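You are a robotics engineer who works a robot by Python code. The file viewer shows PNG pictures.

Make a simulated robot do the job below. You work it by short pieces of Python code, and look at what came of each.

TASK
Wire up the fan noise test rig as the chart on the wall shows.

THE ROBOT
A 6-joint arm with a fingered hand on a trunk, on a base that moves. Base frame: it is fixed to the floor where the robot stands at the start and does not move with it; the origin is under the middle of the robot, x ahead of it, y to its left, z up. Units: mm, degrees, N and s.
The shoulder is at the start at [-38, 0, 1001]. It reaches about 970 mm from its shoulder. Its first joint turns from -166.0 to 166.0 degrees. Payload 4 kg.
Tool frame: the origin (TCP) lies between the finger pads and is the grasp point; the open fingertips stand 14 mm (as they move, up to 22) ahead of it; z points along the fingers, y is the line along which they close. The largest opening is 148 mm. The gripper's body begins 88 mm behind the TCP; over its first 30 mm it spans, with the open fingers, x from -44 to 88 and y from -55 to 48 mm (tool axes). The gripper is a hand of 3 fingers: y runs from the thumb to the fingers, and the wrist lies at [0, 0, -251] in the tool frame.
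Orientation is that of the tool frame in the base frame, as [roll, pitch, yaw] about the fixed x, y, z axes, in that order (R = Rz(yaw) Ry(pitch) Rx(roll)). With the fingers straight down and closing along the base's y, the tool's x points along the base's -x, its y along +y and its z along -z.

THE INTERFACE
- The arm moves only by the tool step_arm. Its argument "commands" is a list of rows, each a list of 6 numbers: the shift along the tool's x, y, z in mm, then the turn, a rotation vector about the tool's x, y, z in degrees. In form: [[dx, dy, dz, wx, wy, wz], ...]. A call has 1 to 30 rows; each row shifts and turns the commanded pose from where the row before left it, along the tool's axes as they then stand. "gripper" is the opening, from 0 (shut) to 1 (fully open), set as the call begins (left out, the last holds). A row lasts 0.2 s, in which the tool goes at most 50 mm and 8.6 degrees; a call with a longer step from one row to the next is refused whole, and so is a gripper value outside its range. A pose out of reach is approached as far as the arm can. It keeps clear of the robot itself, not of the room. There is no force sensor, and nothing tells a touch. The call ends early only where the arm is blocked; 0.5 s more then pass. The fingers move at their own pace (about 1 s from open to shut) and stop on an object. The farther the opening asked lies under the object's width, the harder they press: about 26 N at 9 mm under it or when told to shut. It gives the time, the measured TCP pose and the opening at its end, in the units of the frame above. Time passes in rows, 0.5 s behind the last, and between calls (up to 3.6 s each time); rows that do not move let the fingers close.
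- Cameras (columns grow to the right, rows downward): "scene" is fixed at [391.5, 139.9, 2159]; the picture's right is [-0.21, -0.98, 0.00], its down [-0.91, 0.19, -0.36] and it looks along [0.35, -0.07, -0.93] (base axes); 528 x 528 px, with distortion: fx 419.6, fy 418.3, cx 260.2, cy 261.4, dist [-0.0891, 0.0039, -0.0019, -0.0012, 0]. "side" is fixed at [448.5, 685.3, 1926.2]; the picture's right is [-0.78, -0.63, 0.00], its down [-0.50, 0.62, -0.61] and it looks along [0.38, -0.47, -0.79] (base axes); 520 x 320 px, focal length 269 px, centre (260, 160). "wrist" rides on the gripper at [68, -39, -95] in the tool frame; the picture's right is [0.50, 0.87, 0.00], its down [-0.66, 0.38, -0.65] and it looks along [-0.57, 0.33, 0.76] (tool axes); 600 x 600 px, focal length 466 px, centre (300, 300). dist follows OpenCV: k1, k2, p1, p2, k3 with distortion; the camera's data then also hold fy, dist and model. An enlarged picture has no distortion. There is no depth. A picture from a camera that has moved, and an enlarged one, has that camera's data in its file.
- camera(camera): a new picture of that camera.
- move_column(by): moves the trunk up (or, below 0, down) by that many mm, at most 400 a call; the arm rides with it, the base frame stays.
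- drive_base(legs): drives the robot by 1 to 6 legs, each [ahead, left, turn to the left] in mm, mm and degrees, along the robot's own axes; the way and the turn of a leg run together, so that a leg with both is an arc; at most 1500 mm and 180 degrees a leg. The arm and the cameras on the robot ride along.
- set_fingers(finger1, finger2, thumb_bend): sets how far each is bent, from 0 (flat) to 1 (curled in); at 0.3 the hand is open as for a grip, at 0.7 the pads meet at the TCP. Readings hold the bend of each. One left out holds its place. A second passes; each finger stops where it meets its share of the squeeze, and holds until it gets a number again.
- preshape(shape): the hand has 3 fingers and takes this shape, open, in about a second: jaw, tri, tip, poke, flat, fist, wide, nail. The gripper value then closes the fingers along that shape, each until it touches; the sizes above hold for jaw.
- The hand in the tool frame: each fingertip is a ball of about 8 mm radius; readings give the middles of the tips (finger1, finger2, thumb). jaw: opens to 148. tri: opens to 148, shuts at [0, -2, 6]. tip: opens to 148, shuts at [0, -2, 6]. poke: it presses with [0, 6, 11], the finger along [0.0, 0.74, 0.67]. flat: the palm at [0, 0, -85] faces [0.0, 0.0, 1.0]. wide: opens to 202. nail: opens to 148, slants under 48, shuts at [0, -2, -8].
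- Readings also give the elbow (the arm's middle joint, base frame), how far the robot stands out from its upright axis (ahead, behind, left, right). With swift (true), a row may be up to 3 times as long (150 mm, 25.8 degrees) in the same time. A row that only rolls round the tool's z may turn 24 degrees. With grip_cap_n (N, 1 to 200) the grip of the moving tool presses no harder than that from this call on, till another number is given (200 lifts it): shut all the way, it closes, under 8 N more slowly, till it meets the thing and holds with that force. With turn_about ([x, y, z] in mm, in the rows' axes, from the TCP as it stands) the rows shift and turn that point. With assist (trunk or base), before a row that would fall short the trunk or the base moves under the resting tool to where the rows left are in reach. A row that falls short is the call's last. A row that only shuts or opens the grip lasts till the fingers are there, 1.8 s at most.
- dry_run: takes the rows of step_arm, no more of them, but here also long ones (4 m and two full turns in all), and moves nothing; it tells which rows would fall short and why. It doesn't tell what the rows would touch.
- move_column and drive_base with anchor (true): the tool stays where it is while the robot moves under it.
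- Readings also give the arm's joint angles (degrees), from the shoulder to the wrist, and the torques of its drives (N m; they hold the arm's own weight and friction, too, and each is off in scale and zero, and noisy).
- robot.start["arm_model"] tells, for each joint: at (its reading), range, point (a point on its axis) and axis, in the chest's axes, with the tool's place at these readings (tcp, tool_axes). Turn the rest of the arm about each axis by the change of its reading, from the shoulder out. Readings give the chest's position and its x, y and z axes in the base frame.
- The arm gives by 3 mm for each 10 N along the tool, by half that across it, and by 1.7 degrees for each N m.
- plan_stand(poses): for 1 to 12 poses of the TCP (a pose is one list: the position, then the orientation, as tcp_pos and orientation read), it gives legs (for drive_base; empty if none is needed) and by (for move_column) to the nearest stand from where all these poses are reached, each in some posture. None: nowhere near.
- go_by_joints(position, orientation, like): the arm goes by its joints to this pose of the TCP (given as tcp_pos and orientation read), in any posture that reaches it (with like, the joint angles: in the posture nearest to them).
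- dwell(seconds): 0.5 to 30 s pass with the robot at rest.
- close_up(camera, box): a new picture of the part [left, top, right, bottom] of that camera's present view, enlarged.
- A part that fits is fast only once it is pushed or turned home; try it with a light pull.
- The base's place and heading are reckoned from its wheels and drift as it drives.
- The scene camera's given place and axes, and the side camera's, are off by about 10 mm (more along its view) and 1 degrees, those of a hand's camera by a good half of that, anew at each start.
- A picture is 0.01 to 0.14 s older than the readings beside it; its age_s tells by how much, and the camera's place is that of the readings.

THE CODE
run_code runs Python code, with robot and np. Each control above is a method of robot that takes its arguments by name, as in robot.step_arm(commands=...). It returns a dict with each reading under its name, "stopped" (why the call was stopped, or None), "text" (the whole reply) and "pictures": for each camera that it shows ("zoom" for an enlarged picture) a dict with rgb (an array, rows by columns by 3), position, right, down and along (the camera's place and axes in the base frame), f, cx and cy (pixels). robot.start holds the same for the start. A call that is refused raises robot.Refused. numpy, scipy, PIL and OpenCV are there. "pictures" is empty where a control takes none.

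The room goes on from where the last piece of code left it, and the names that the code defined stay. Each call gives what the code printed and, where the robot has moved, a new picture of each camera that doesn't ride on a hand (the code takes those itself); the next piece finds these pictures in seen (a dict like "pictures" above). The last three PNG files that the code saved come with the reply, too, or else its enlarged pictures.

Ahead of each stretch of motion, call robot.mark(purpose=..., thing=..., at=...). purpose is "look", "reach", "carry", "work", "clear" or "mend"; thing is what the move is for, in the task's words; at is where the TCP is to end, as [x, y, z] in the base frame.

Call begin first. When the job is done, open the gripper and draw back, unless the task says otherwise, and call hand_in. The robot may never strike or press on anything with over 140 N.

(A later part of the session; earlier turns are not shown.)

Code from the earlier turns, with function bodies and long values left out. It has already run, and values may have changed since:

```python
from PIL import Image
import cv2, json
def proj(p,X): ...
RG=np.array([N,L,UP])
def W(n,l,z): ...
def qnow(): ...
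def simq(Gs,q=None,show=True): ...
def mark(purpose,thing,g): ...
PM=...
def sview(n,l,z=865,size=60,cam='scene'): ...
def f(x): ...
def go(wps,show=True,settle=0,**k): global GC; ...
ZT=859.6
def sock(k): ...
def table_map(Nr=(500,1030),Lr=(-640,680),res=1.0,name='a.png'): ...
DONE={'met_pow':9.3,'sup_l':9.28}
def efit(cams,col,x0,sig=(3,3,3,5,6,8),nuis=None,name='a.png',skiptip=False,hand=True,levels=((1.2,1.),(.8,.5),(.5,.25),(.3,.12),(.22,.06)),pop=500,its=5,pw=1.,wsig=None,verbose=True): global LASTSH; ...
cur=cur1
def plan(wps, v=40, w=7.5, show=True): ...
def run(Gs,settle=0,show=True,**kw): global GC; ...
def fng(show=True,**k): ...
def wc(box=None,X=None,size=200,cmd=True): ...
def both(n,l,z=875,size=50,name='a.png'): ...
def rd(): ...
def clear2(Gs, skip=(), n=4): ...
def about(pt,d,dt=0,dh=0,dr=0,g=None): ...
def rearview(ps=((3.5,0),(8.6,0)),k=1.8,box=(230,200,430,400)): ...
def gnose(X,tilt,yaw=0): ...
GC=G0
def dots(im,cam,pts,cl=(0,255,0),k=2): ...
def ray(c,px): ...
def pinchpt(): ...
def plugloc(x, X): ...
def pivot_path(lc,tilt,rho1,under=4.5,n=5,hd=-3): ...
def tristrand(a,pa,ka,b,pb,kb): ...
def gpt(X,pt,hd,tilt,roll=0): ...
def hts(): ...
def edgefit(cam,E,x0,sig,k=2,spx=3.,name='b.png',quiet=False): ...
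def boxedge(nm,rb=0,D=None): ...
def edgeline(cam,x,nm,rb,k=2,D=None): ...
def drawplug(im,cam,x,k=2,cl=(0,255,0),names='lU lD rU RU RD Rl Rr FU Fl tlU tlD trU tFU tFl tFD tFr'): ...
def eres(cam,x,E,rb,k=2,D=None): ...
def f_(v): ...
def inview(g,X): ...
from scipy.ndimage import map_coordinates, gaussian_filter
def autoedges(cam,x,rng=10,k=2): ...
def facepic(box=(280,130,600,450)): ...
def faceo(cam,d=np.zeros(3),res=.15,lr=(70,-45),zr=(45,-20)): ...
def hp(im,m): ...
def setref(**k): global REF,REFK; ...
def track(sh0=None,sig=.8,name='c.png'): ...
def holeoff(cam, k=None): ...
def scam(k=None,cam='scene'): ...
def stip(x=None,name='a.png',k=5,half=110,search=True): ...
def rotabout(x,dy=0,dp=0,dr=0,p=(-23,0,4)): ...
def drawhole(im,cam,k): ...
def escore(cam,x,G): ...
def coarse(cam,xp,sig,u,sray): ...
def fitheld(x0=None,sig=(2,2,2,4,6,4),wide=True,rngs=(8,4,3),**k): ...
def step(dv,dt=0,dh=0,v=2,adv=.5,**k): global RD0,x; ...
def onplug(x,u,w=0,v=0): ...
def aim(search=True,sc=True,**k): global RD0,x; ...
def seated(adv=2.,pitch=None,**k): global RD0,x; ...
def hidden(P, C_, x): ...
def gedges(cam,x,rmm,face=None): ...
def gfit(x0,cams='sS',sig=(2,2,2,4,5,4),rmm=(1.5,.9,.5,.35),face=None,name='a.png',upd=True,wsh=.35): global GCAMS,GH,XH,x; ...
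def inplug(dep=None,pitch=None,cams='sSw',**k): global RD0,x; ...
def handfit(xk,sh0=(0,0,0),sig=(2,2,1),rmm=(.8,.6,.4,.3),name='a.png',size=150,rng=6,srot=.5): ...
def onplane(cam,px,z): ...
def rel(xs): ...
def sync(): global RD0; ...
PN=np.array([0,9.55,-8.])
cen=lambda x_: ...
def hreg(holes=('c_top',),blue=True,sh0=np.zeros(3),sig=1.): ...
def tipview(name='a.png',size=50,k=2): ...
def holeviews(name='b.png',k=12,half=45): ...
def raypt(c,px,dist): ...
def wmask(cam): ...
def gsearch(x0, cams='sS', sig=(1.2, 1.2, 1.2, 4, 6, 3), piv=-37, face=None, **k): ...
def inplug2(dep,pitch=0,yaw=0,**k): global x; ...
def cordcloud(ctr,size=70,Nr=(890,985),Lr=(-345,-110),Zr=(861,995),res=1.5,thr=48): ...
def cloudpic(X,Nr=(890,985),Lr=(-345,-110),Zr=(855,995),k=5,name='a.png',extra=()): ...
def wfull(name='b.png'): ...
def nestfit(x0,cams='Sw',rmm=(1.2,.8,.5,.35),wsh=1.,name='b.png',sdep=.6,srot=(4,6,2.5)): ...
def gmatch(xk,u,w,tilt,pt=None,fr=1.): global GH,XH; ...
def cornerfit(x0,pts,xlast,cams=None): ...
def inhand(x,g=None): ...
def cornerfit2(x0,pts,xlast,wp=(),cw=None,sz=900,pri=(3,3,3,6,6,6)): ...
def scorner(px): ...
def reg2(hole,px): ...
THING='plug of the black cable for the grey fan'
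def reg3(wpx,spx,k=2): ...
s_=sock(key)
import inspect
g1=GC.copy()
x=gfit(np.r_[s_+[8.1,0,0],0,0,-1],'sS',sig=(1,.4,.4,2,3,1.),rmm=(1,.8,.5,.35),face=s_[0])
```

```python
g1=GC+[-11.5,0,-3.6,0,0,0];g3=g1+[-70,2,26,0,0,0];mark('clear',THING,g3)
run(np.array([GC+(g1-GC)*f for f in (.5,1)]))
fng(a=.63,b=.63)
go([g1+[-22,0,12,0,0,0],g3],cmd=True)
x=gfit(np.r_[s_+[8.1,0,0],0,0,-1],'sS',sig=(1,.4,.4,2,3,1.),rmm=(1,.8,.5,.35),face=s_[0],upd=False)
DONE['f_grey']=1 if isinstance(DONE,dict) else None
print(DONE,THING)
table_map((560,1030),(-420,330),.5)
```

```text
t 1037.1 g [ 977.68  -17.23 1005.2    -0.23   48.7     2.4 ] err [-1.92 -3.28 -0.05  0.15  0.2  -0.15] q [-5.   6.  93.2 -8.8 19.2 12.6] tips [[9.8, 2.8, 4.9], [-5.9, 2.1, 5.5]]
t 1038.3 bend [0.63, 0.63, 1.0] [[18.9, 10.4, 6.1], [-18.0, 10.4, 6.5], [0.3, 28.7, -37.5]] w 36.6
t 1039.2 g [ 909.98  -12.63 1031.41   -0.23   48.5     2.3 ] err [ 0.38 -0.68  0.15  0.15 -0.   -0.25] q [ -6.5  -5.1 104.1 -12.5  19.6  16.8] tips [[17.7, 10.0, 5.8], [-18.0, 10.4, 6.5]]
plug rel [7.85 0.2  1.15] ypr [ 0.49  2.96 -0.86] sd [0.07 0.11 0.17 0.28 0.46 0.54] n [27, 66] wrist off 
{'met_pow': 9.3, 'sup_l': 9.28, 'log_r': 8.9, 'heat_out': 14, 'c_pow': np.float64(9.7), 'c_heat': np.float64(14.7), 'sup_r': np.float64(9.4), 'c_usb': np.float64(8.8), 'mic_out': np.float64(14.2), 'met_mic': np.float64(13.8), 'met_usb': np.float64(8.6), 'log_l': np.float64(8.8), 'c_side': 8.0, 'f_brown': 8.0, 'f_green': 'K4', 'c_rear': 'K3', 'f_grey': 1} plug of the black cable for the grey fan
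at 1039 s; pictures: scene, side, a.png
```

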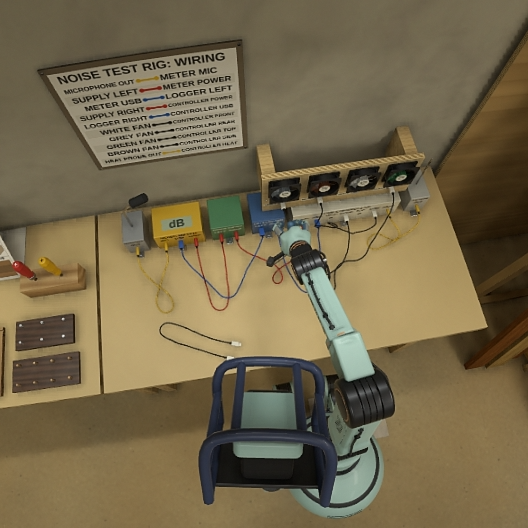

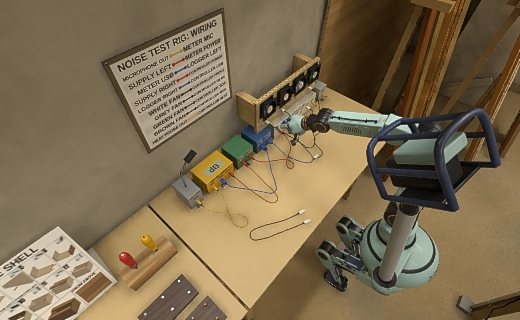

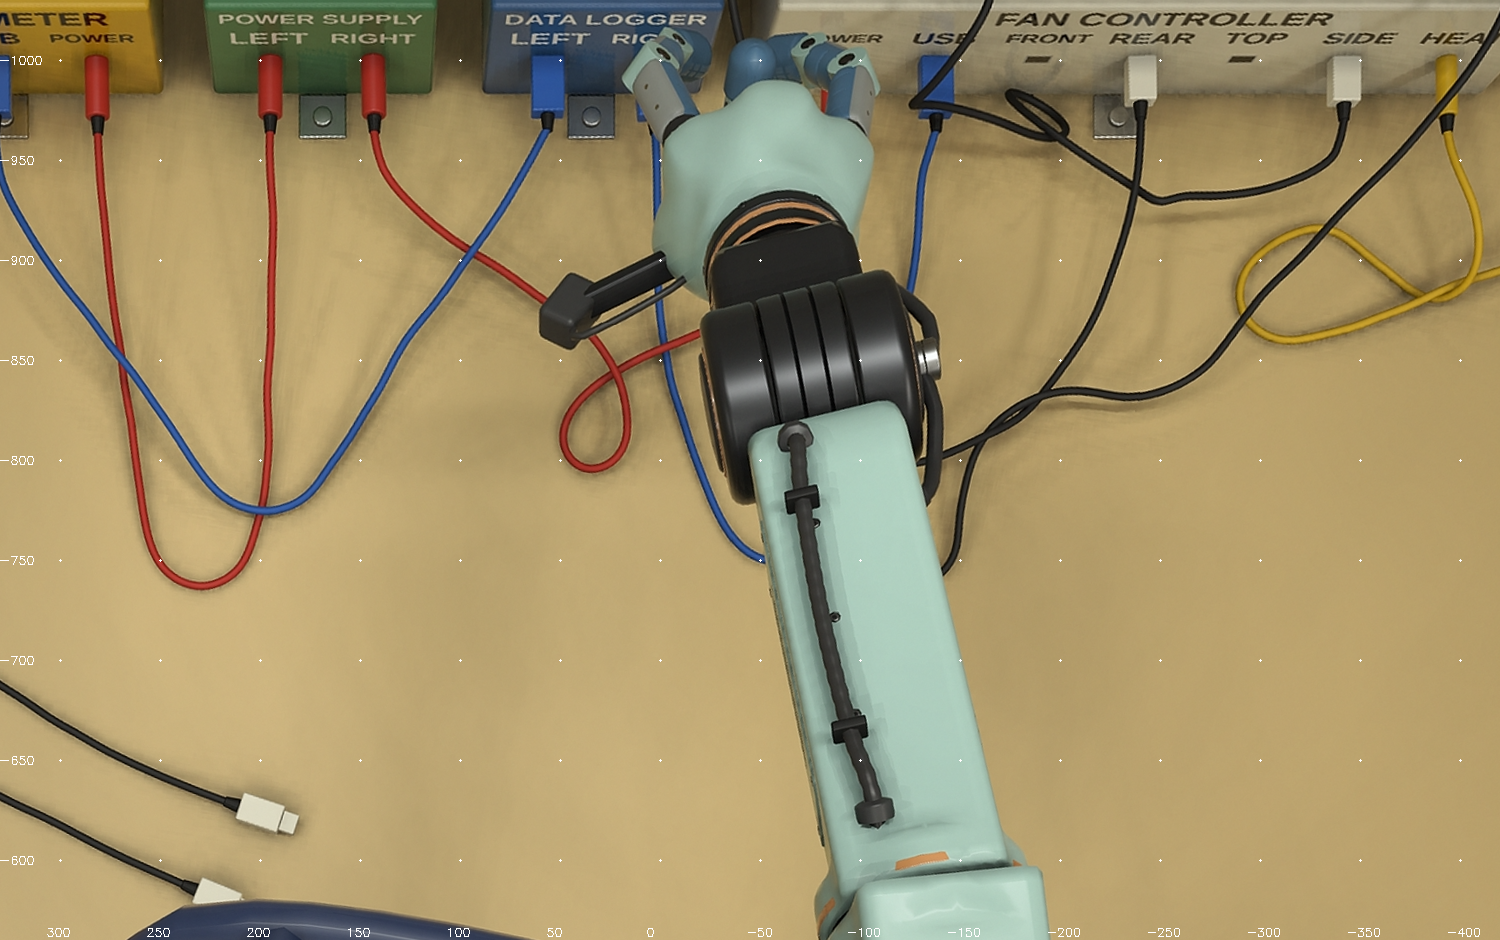

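```python
DONE['f_grey']='K3'
x=gfit(np.r_[s_+[8.1,0,0],0,0,-1],'sS',sig=(1,.4,.4,2,3,1.),rmm=(1,.8,.5,.35),face=s_[0],upd=False)
wfull()
```

```text
plug rel [7.84 0.2  1.17] ypr [ 0.43  2.99 -0.75] sd [0.07 0.11 0.17 0.28 0.45 0.55] n [27, 67] wrist off
at 1039 s; pictures: a.png, b.png
```

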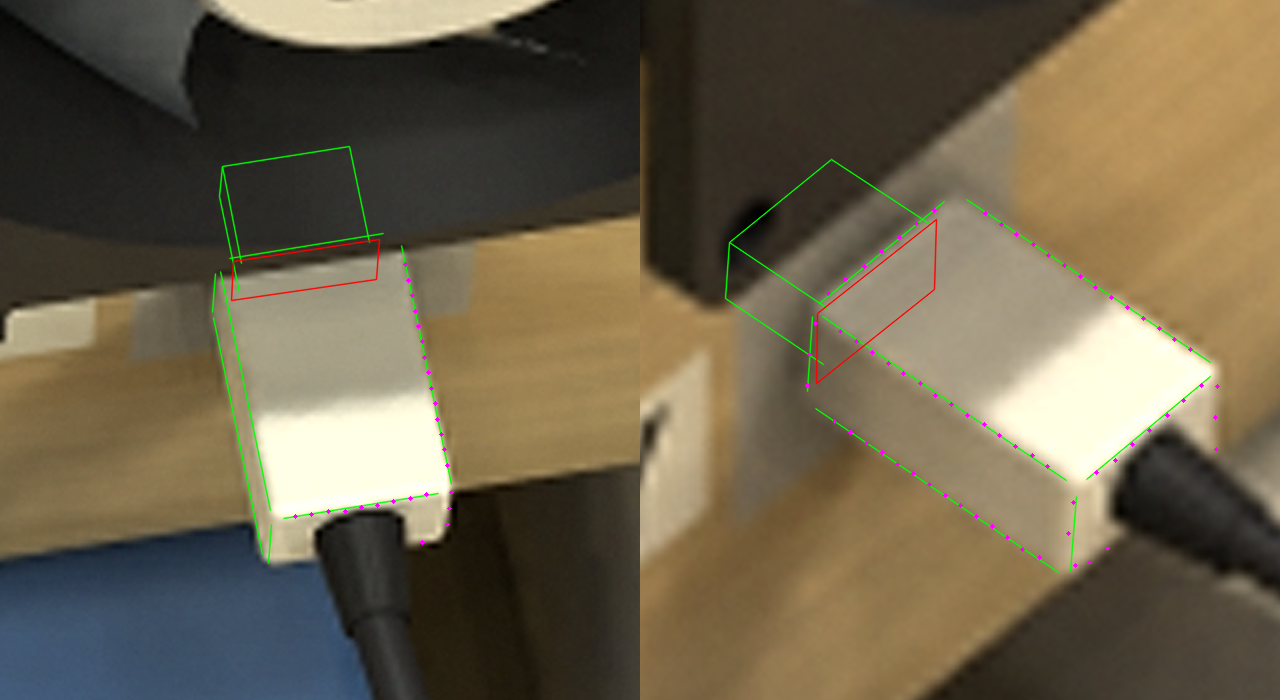

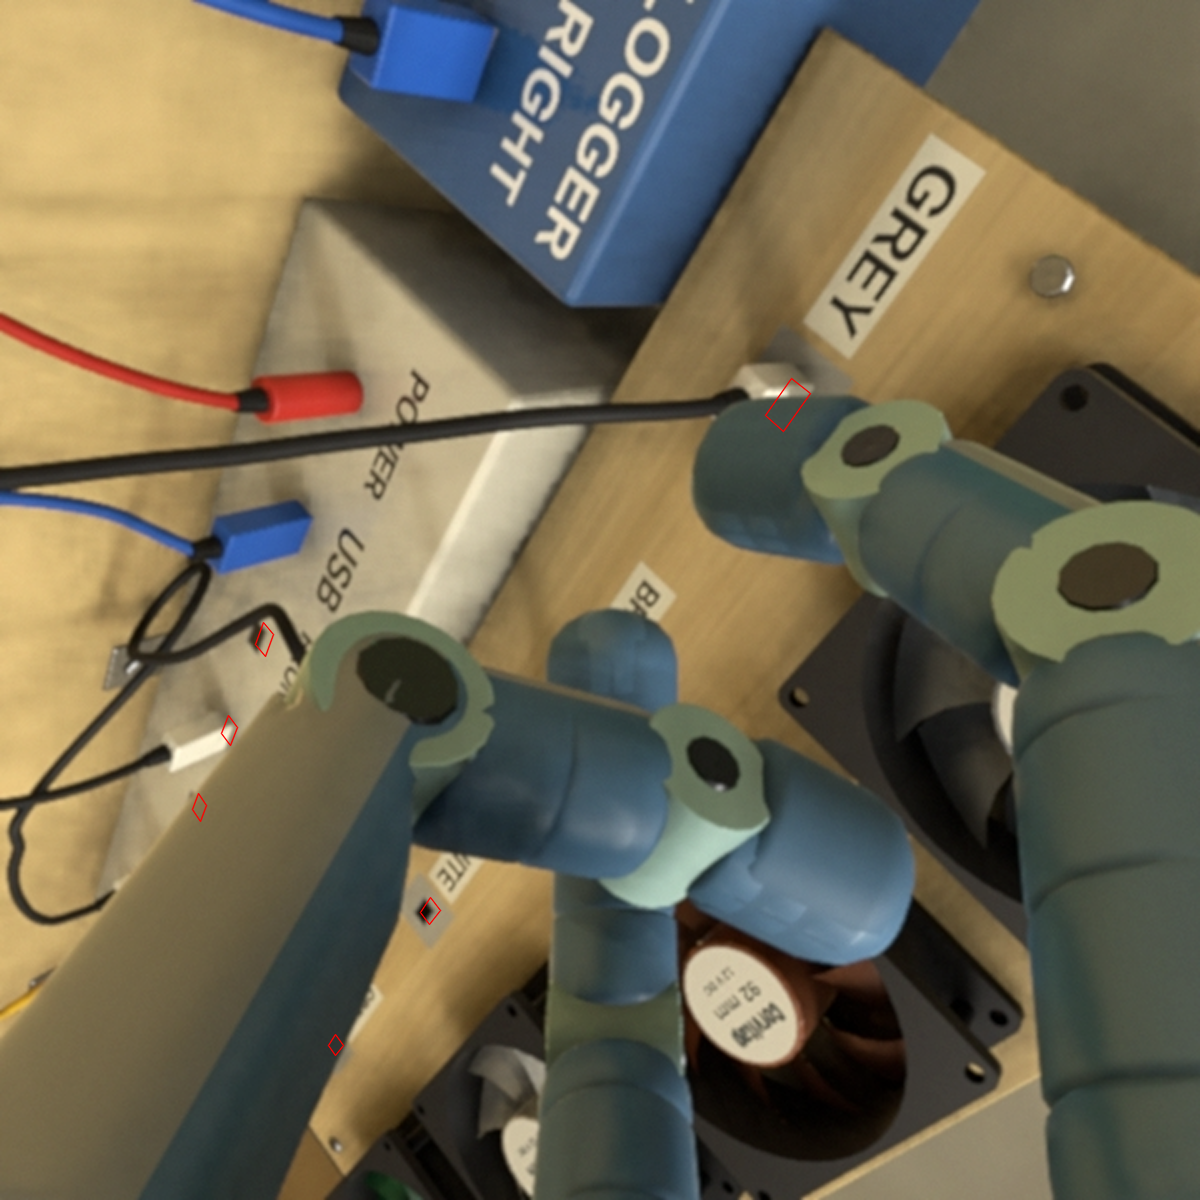

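```python
s=sock('log_r');print(PM['blue'])
cw=wc(X=W(*(s+[-12,0,0])),size=140)
cs=[sview(s[0]-12,s[1],s[2],22,'side')]
xx=efit(cs,'blue',np.r_[s+[8,0,0],0,0,0],sig=(2.5,.3,.2,4,2,1),skiptip=True,name='a.png',verbose=False);print(xx[:3]-s,xx[3:])
Image.fromarray(cv2.resize(np.clip(cw['rgb']*1.5,0,255).astype(np.uint8),None,fx=2,fy=2,interpolation=cv2.INTER_CUBIC)).save('b.png')
c_=sview(s[0]-12,s[1]+25,s[2],34,'side');Image.fromarray(cv2.resize(np.clip(c_['rgb']*1.5,0,255).astype(np.uint8),None,fx=3,fy=3,interpolation=cv2.INTER_CUBIC)).save('c.png')
```

```text
{'b': (27.8, 15.8, 9.0), 't': (8.6, 11.4, 4.4), 'rnd': False, 'tb': 0.5}
[7.63 1.   0.29] [ 3.89  0.28 -0.15]
at 1039 s; pictures: a.png, b.png, c.png
```

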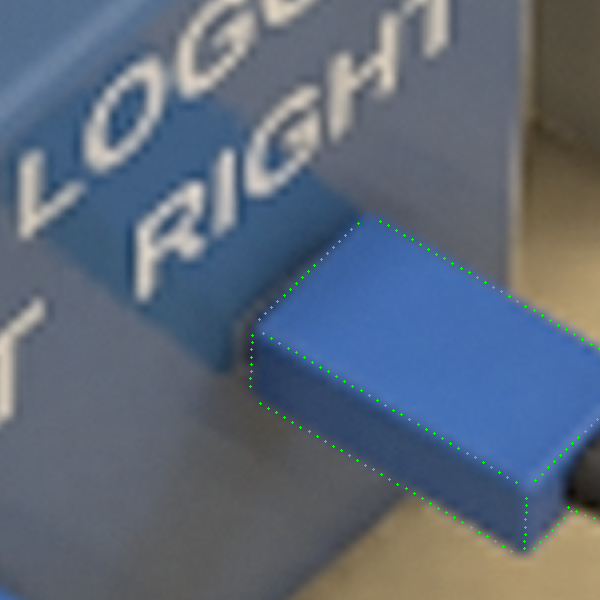

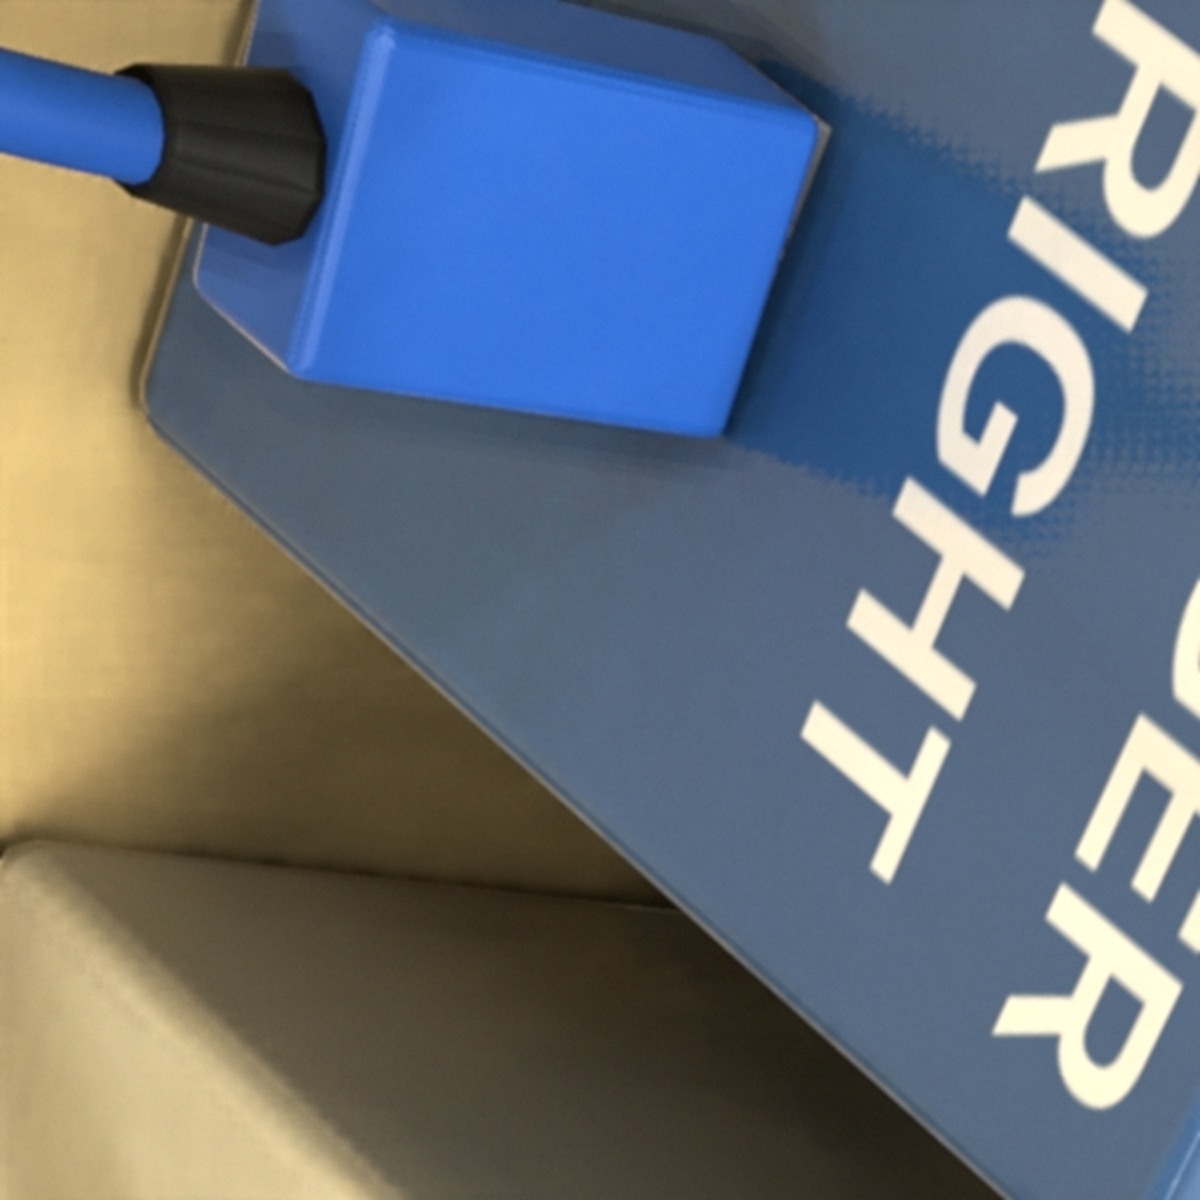

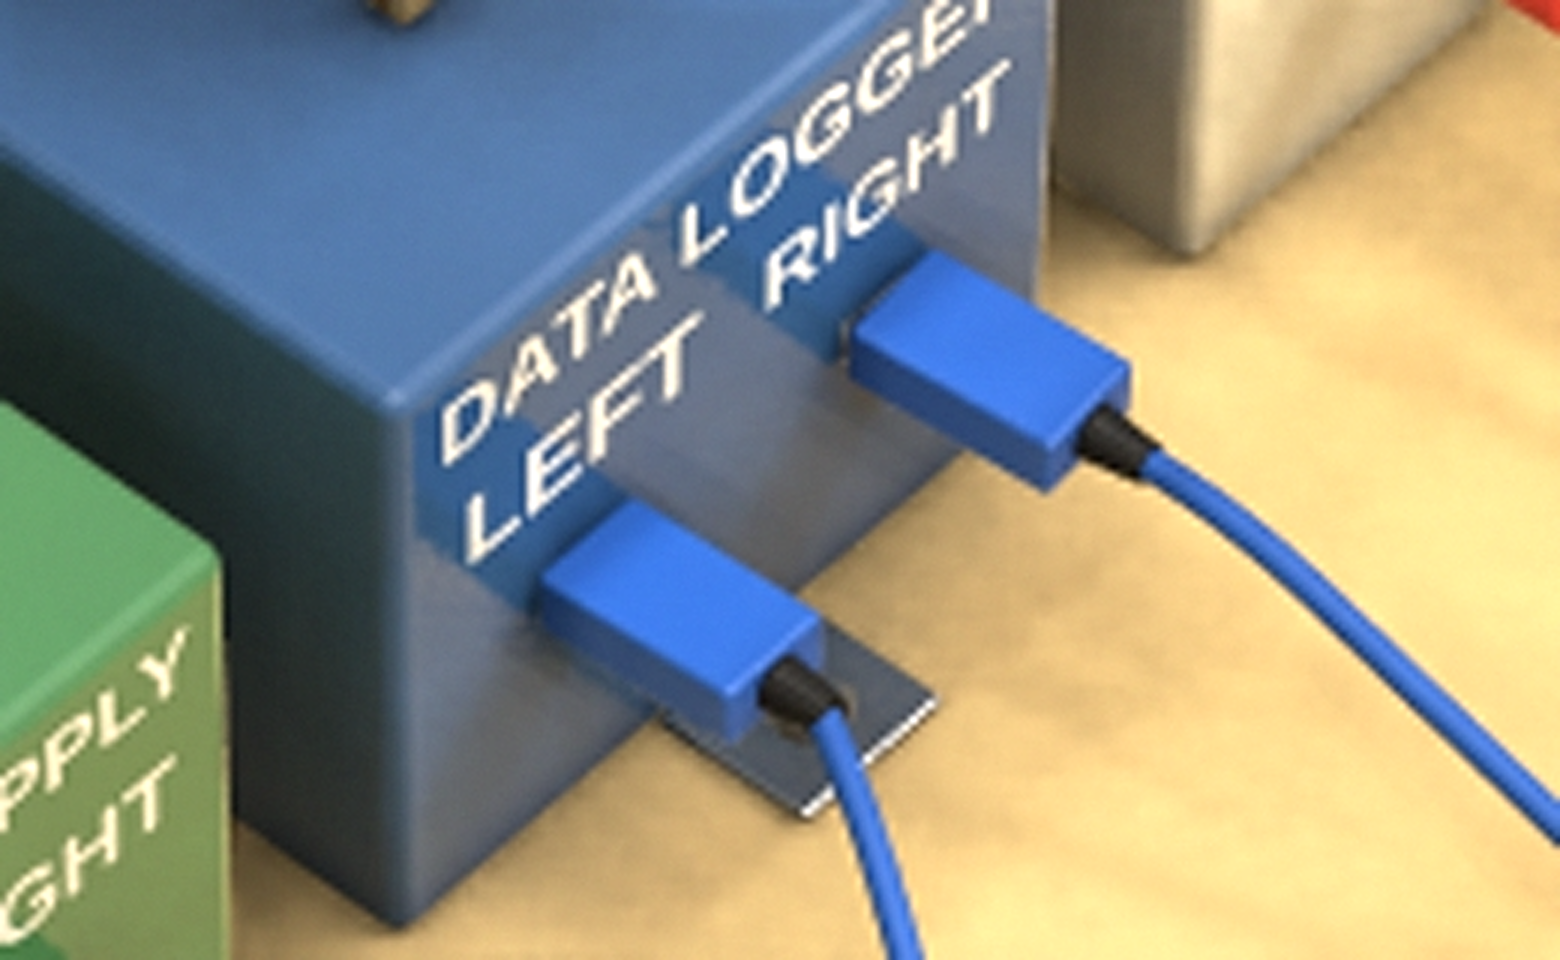

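```python
import linecache,re
ks=sorted([k for k in linecache.cache if re.match(r'code\d+$',k)],key=lambda s:int(s[4:]))
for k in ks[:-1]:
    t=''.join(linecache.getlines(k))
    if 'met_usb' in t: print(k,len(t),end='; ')
print()
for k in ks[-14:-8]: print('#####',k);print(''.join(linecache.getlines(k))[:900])
```

```text
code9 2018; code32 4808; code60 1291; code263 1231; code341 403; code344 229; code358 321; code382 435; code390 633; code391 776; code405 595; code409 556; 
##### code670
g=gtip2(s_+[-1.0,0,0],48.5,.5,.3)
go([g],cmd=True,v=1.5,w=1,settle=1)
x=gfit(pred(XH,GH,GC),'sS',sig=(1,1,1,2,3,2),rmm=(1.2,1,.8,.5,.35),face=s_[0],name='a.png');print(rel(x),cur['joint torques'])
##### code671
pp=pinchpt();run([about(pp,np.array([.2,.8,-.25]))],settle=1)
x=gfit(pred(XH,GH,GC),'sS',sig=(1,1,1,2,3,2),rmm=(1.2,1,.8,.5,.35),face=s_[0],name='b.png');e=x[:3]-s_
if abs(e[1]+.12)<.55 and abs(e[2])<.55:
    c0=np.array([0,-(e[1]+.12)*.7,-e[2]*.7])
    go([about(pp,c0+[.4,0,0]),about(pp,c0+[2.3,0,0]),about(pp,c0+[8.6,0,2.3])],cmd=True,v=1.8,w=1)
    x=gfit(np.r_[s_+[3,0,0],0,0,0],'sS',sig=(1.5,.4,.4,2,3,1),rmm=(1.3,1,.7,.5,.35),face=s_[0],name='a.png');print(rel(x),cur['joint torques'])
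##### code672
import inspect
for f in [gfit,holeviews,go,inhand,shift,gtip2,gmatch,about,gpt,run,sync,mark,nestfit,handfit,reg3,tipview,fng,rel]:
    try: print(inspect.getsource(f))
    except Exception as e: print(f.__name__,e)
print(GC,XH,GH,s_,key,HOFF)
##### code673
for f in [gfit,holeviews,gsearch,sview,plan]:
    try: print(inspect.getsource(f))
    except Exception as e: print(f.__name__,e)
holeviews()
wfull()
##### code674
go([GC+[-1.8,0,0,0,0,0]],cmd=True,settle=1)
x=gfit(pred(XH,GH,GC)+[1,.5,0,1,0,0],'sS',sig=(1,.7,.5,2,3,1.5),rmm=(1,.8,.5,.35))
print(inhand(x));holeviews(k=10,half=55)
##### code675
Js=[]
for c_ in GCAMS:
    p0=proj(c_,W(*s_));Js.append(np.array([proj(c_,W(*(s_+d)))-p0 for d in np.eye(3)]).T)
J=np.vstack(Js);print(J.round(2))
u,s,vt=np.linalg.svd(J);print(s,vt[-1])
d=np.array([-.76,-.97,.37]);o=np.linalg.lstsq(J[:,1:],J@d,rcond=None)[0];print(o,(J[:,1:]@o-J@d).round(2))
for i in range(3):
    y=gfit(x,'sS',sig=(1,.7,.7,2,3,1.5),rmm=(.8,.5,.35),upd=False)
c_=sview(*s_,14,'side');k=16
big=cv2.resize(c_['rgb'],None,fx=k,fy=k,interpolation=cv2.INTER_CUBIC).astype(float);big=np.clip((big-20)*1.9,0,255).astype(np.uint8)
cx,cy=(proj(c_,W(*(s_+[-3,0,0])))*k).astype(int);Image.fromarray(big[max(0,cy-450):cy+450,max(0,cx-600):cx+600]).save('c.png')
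at 1039 s; pictures: none, as the robot has not moved
```

```python
t=table_map((520,820),(100,480),.3,'b.png')
key='c_top';s_=sock(key)
xa=gfit(np.r_[618,182,ZT+4.5,-107,0,0],'s',sig=(2,2,.05,4,.1,.1),upd=False)
print(xa,qnow(),cur['elbow'],RG@np.array(cur['chest']['position']) if isinstance(cur.get('chest'),dict) else [k for k in cur])
```

```text
plug rel [-366.72  460.71  -35.41] ypr [-108.59    0.      0.08] sd [0.05 0.04 0.06 0.17 0.1  0.14] n [49] wrist off 
[ 617.57  181.91  864.1  -108.59    0.      0.08] [ -6.5  -5.1 104.1 -12.5  19.6  16.8] [395.9, -78.2, 1281.5] ['stopped', 'text', 'time', 'tcp_pos', 'orientation', 'width', 'shape', 'bend', 'fingertips', 'joint angles', 'joint torques', 'elbow', "joints allow a turn about the tool's z of", 'trunk travel left (down, up)', 'robot x, y, heading', 'stands out', 'chest position', 'chest axes', 'pictures']
at 1039 s; pictures: b.png, a.png
```

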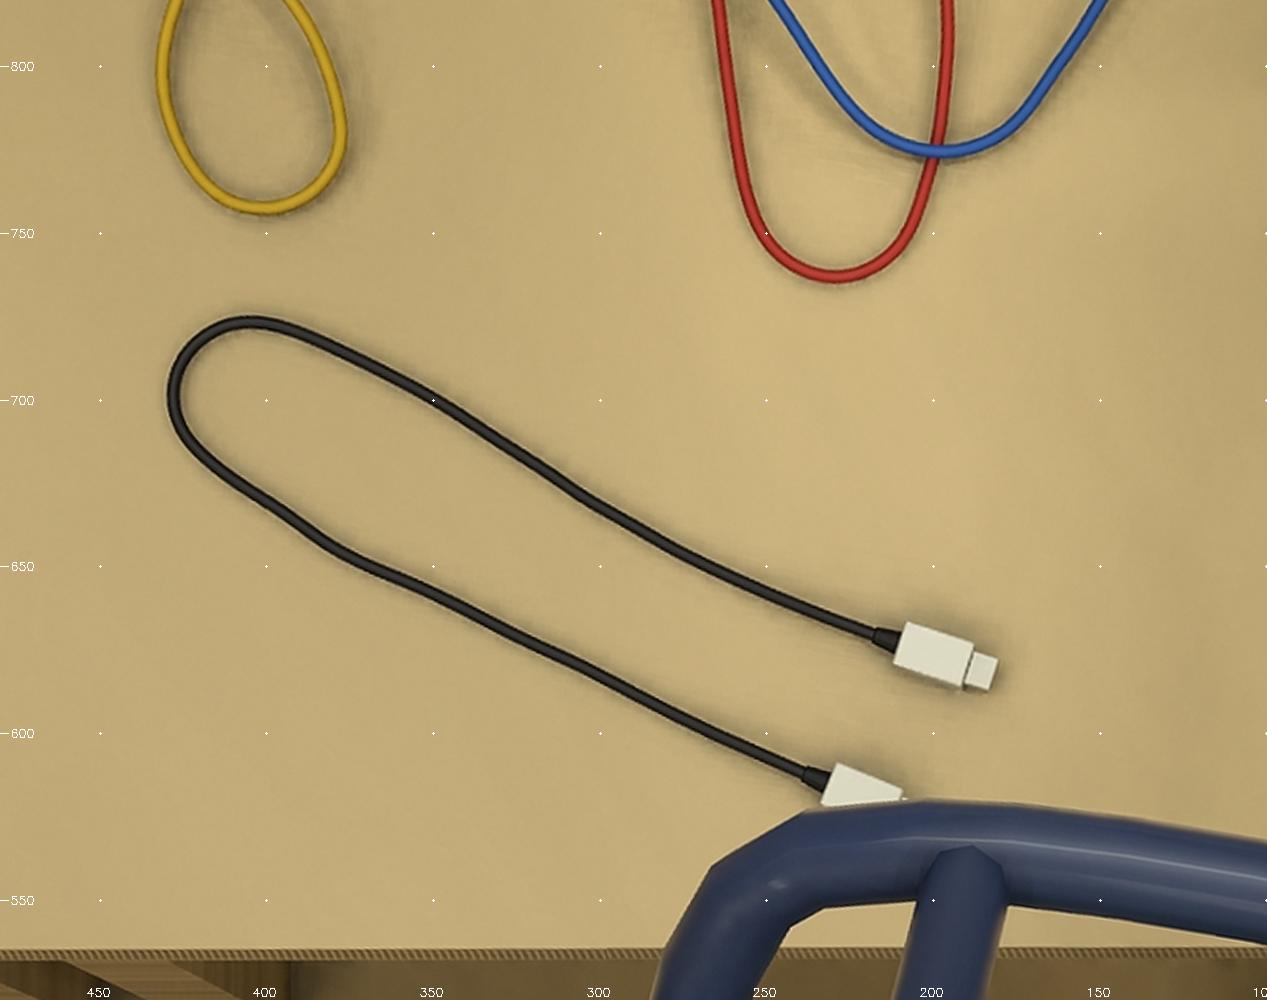

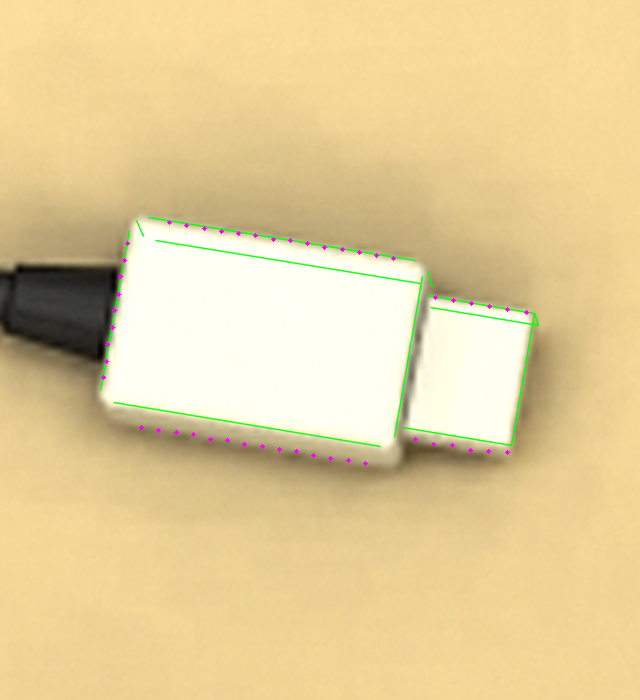

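```python
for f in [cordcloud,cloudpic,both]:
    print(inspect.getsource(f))
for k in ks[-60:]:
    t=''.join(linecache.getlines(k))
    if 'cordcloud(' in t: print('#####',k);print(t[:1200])
cA=sview(945,-190,900,64);cB=sview(945,-190,900,44,'side');cW=wc(X=W(945,-190,900),size=200)
ims=[cv2.resize(np.clip(c['rgb']*1.3,0,255).astype(np.uint8),(int(c['rgb'].shape[1]*700/c['rgb'].shape[0]),700),interpolation=cv2.INTER_CUBIC) for c in (cA,cB,cW)]
Image.fromarray(np.hstack([ims[0],ims[2]])).save('a.png');Image.fromarray(ims[1]).save('b.png');print([c['rgb'].shape for c in (cA,cB,cW)])
```

```text
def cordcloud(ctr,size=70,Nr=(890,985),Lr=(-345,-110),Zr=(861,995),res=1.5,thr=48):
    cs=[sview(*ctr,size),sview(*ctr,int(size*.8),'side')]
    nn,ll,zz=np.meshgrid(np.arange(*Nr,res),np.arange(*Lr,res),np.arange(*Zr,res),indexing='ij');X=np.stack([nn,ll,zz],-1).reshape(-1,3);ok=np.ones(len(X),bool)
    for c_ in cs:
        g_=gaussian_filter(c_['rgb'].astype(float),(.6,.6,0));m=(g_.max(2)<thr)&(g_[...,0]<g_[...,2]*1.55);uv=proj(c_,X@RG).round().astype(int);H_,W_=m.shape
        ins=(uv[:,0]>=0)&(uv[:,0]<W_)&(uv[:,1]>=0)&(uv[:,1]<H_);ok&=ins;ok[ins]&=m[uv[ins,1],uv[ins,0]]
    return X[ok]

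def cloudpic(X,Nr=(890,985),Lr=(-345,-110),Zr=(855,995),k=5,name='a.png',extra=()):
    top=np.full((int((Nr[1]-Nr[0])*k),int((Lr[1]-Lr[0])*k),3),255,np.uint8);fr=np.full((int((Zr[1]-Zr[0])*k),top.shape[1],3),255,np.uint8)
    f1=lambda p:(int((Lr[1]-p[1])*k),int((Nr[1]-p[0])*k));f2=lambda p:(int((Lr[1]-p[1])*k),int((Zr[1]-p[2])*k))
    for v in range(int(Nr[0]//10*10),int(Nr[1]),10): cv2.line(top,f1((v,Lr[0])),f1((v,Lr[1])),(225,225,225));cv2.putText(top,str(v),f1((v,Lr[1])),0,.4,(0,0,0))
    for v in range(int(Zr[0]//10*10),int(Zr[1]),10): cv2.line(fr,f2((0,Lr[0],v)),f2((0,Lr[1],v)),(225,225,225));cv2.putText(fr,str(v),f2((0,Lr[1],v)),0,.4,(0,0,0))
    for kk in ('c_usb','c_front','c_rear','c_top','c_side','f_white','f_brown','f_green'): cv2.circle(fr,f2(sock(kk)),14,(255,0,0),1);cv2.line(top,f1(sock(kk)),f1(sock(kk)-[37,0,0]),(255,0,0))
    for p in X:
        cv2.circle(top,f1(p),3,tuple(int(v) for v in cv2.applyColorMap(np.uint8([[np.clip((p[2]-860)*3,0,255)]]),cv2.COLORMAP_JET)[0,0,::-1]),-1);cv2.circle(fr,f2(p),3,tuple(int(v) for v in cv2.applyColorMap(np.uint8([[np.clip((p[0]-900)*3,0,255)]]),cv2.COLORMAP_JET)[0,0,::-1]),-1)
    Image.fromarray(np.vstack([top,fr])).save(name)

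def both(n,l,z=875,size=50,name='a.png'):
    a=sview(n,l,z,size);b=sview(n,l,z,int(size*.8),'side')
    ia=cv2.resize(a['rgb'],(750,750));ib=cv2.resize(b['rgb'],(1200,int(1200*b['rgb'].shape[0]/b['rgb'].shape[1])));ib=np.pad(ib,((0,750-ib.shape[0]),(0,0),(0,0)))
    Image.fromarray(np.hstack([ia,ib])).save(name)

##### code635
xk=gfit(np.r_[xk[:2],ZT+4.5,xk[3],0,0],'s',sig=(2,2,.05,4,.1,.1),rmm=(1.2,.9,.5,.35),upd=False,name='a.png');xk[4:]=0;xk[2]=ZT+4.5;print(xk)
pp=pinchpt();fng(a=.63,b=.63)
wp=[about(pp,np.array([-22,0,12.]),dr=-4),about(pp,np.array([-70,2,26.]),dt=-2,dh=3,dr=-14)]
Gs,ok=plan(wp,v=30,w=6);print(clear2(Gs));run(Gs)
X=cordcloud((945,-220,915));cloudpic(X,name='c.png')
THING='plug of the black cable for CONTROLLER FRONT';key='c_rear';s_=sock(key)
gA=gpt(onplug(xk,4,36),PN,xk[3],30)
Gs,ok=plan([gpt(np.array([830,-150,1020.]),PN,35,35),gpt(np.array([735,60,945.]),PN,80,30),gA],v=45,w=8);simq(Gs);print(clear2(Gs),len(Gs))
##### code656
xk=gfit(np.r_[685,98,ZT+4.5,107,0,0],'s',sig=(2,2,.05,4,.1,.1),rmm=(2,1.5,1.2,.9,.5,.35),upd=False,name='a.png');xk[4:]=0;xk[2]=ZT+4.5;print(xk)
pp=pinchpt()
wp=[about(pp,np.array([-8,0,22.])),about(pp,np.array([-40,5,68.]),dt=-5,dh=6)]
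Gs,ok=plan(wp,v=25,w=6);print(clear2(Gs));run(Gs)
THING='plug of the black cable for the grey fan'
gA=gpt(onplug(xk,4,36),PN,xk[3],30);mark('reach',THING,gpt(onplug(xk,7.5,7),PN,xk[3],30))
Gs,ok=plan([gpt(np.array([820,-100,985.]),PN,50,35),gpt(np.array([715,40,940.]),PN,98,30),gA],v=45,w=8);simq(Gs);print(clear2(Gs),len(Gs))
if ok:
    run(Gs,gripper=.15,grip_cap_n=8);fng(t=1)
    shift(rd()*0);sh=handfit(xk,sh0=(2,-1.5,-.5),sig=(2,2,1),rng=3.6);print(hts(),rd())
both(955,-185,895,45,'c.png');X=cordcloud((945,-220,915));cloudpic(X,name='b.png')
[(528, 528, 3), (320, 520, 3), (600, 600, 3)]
at 1039 s; pictures: a.png, b.png
```

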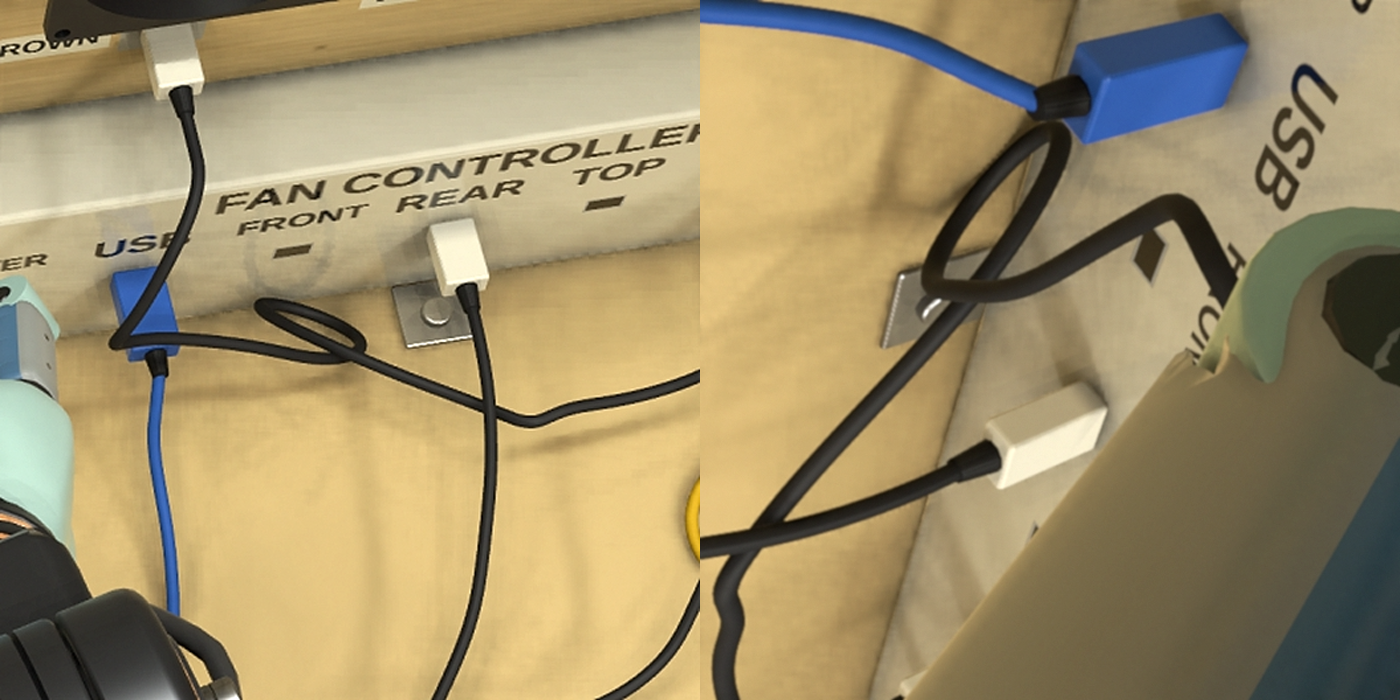

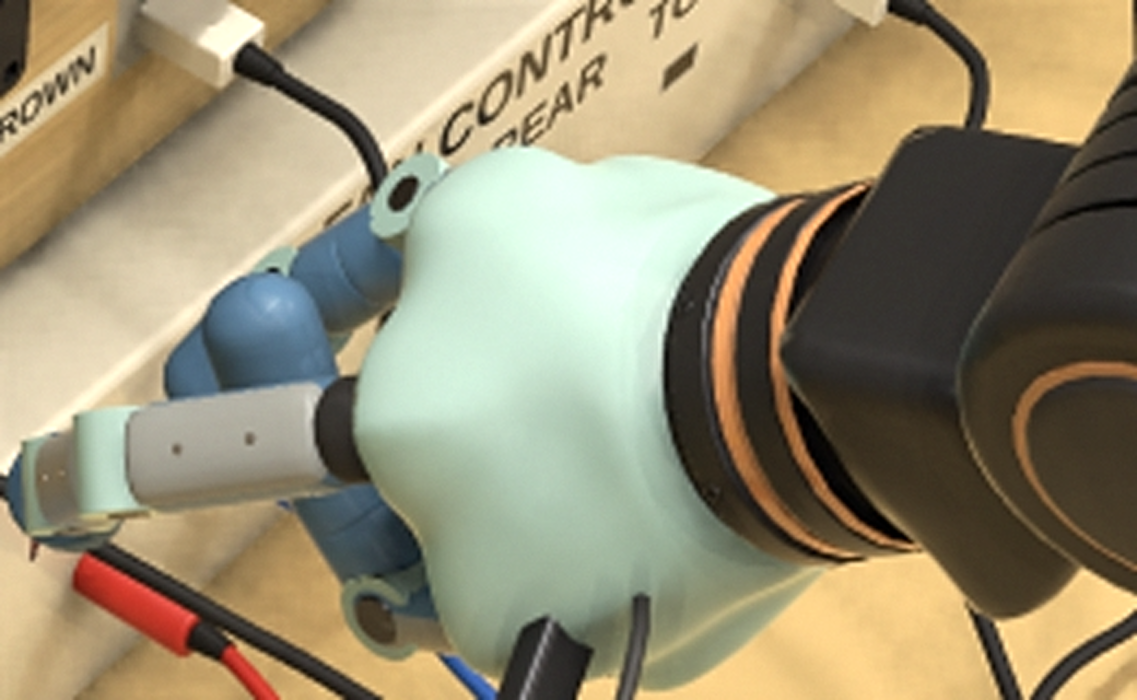

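```python
def cloud2(cs,Nr=(890,983),Lr=(-300,-105),Zr=(861,995),res=1.2,thr=(48,60)):
    nn,ll,zz=np.meshgrid(np.arange(*Nr,res),np.arange(*Lr,res),np.arange(*Zr,res),indexing='ij');X=np.stack([nn,ll,zz],-1).reshape(-1,3);ok=np.ones(len(X),bool)
    for c_,th_ in zip(cs,thr):
        g_=gaussian_filter(c_['rgb'].astype(float),(.6,.6,0));m=(g_.max(2)<th_)&(g_[...,0]<g_[...,2]*1.7);uv=proj(c_,X@RG).round().astype(int);H_,W_=m.shape
        ins=(uv[:,0]>=0)&(uv[:,0]<W_)&(uv[:,1]>=0)&(uv[:,1]<H_);ok&=ins;ok[ins]&=m[uv[ins,1],uv[ins,0]]
    return X[ok]
sh=hreg(('c_front',),blue=False,sig=3);cW=wc(X=W(945,-190,900),size=200);cW['position']=cW['position']+sh@RG
X=cloud2([cA,cW]);cloudpic(X,name='a.png')
```

```text
c_front [ 0.  -2.2 -3. ] 0.78
hreg [1.54 0.08 1.57] chi 0.5
at 1039 s; pictures: a.png
```

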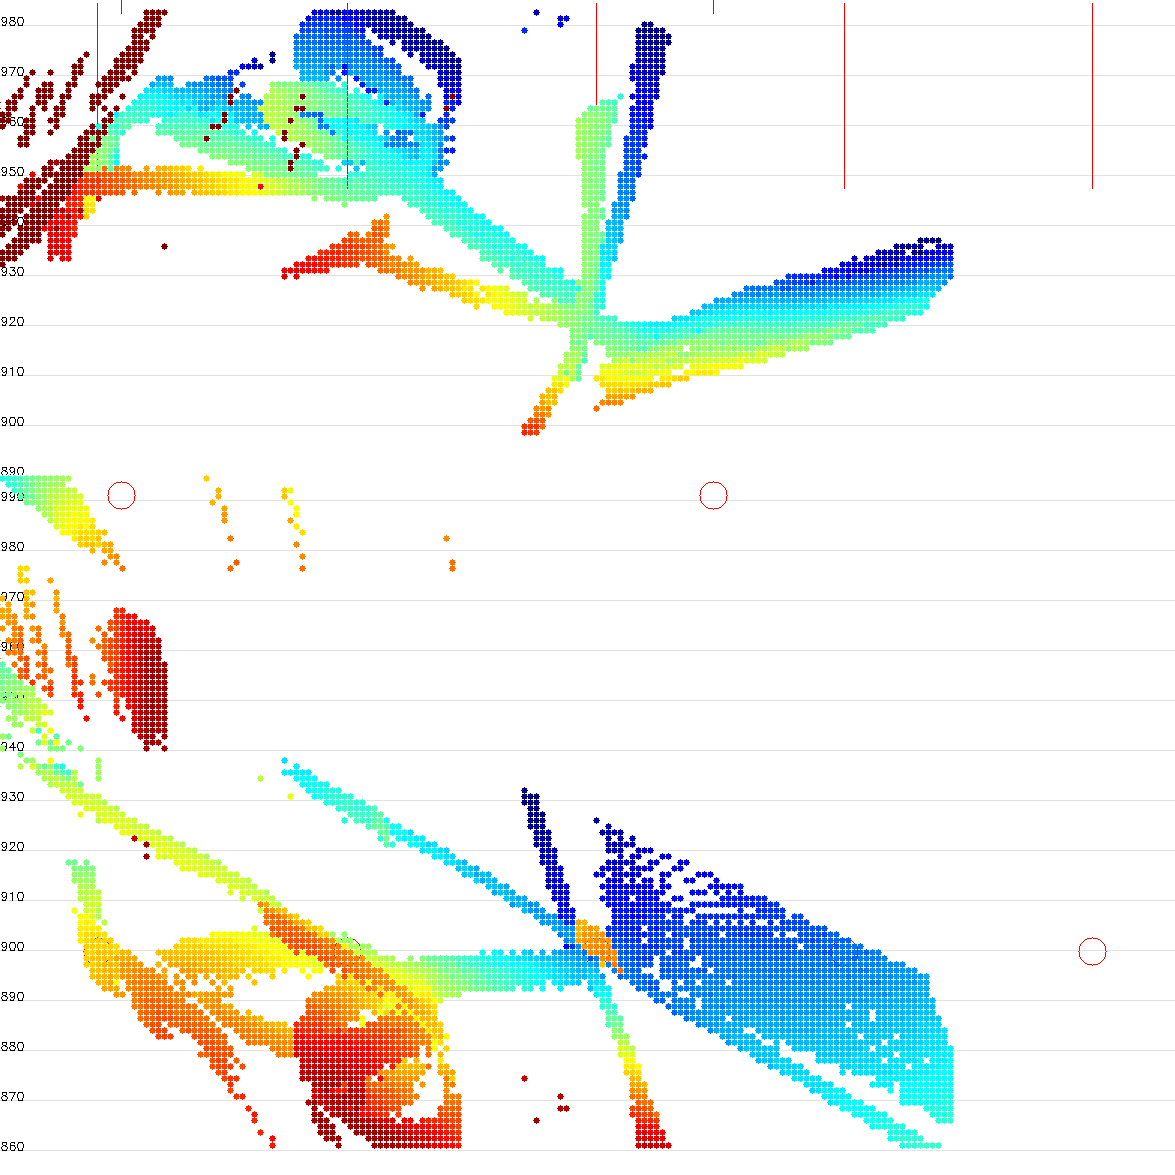

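```python
xk=xa.copy();xk[4:]=0;xk[2]=ZT+4.5
THING='plug of the black cable for CONTROLLER FRONT'
gA=gpt(onplug(xk,4,36),PN,xk[3],30)
Gs,ok=plan([gpt(np.array([800,50,1010.]),PN,-35,36),gpt(np.array([680,170,950.]),PN,-88,30),gA],v=45,w=8);simq(Gs);print(clear2(Gs),len(Gs))
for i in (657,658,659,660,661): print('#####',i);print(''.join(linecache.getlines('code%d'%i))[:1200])
```

```text
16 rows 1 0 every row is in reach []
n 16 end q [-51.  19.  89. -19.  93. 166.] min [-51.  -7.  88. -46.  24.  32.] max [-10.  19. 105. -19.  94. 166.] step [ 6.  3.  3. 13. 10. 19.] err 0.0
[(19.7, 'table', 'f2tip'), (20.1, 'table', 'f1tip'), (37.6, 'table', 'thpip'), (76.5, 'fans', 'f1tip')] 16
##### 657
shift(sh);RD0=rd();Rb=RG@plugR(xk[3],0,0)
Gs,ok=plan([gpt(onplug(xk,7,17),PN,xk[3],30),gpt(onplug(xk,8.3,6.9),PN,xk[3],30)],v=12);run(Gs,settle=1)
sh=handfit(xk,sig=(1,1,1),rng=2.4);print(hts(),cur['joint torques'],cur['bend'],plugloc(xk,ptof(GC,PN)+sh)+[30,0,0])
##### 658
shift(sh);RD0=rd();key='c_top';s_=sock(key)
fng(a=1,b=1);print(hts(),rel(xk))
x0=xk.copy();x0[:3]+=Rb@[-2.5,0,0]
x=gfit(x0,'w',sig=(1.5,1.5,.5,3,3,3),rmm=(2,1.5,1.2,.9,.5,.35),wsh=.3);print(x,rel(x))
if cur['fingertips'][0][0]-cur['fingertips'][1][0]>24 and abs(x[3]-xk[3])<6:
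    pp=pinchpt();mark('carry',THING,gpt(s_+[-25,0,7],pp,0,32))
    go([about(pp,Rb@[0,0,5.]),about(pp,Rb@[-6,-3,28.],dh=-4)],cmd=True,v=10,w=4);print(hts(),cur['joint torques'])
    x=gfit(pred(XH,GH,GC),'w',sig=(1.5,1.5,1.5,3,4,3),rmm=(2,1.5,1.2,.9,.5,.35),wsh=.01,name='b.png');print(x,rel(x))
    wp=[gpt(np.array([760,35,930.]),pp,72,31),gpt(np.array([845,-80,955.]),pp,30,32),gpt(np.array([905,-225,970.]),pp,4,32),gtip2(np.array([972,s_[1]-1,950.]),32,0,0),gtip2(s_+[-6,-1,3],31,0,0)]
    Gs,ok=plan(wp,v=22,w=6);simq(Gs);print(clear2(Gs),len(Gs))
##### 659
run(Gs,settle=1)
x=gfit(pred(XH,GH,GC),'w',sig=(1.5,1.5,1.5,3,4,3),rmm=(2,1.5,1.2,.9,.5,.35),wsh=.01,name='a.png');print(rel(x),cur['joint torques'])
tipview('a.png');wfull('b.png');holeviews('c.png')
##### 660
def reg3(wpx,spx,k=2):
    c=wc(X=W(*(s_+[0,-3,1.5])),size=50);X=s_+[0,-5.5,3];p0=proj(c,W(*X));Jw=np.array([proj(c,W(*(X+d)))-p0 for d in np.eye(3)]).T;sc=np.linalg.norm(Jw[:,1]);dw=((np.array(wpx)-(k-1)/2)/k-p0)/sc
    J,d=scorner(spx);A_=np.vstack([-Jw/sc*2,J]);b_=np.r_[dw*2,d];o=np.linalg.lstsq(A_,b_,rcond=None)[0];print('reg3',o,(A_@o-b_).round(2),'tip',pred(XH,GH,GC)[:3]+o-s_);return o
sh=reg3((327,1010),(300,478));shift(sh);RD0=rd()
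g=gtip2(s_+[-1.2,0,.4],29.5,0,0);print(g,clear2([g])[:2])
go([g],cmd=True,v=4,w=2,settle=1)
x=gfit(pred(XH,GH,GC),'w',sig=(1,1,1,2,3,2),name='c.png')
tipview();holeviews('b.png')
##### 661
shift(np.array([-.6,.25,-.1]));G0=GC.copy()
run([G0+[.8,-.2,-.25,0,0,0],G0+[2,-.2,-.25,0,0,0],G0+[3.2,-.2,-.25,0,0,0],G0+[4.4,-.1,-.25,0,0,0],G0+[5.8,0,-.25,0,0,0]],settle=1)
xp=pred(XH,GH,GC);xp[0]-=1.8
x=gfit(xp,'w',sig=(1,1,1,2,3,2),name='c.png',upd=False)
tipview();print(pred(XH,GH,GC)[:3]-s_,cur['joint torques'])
at 1039 s; pictures: scene, side
```

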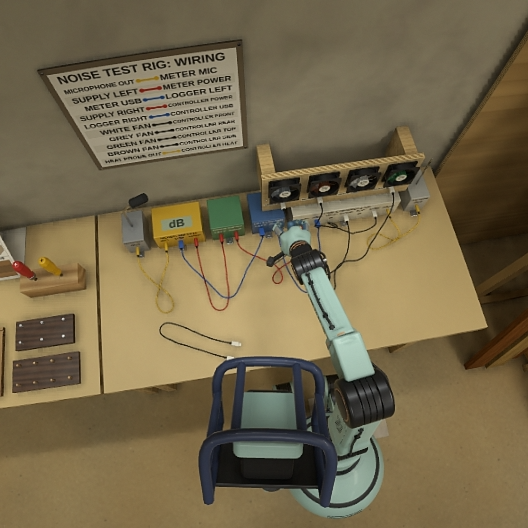

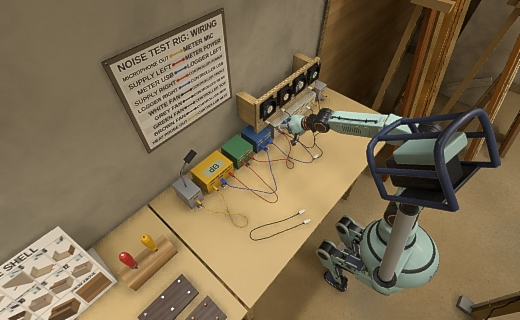

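```python
mark('reach',THING,gpt(onplug(xk,8.3,6.9),PN,xk[3],30))
run(Gs,gripper=.15,grip_cap_n=8);fng(t=1)
sh=handfit(xk,sh0=(0,0,0),sig=(2,2,1),rng=4.8);print(hts(),rd(),qnow())
t=table_map((640,1030),(-420,60),.4,'b.png')
```

```text
t 1042.7 g [ 623.18  205.33  899.78 -108.63   30.1     0.3 ] err [-3.24 -2.91  0.71 -0.05  0.1   0.3 ] q [-51.1  18.9  89.7 -19.7  92.7 165.8] tips [[16.8, 9.5, -7.7], [-15.9, 10.0, -8.4]]
t 1044.0 bend [0.69, 0.7, 0.88] [[16.8, 9.5, -7.7], [-15.9, 10.0, -8.4], [-0.7, 1.7, -15.7]] w 5.0
hand shift [ 4.98 -3.03  0.8 ] rot [-0.53 -0.82 -0.17] ray [-0.64 -0.48 -0.59] n 68
[40.68 41.42 43.64] [-2.92 -1.02  0.2 ] [-51.1  18.8  89.7 -19.6  92.6 165.7]
at 1044 s; pictures: scene, side, a.png, b.png
```

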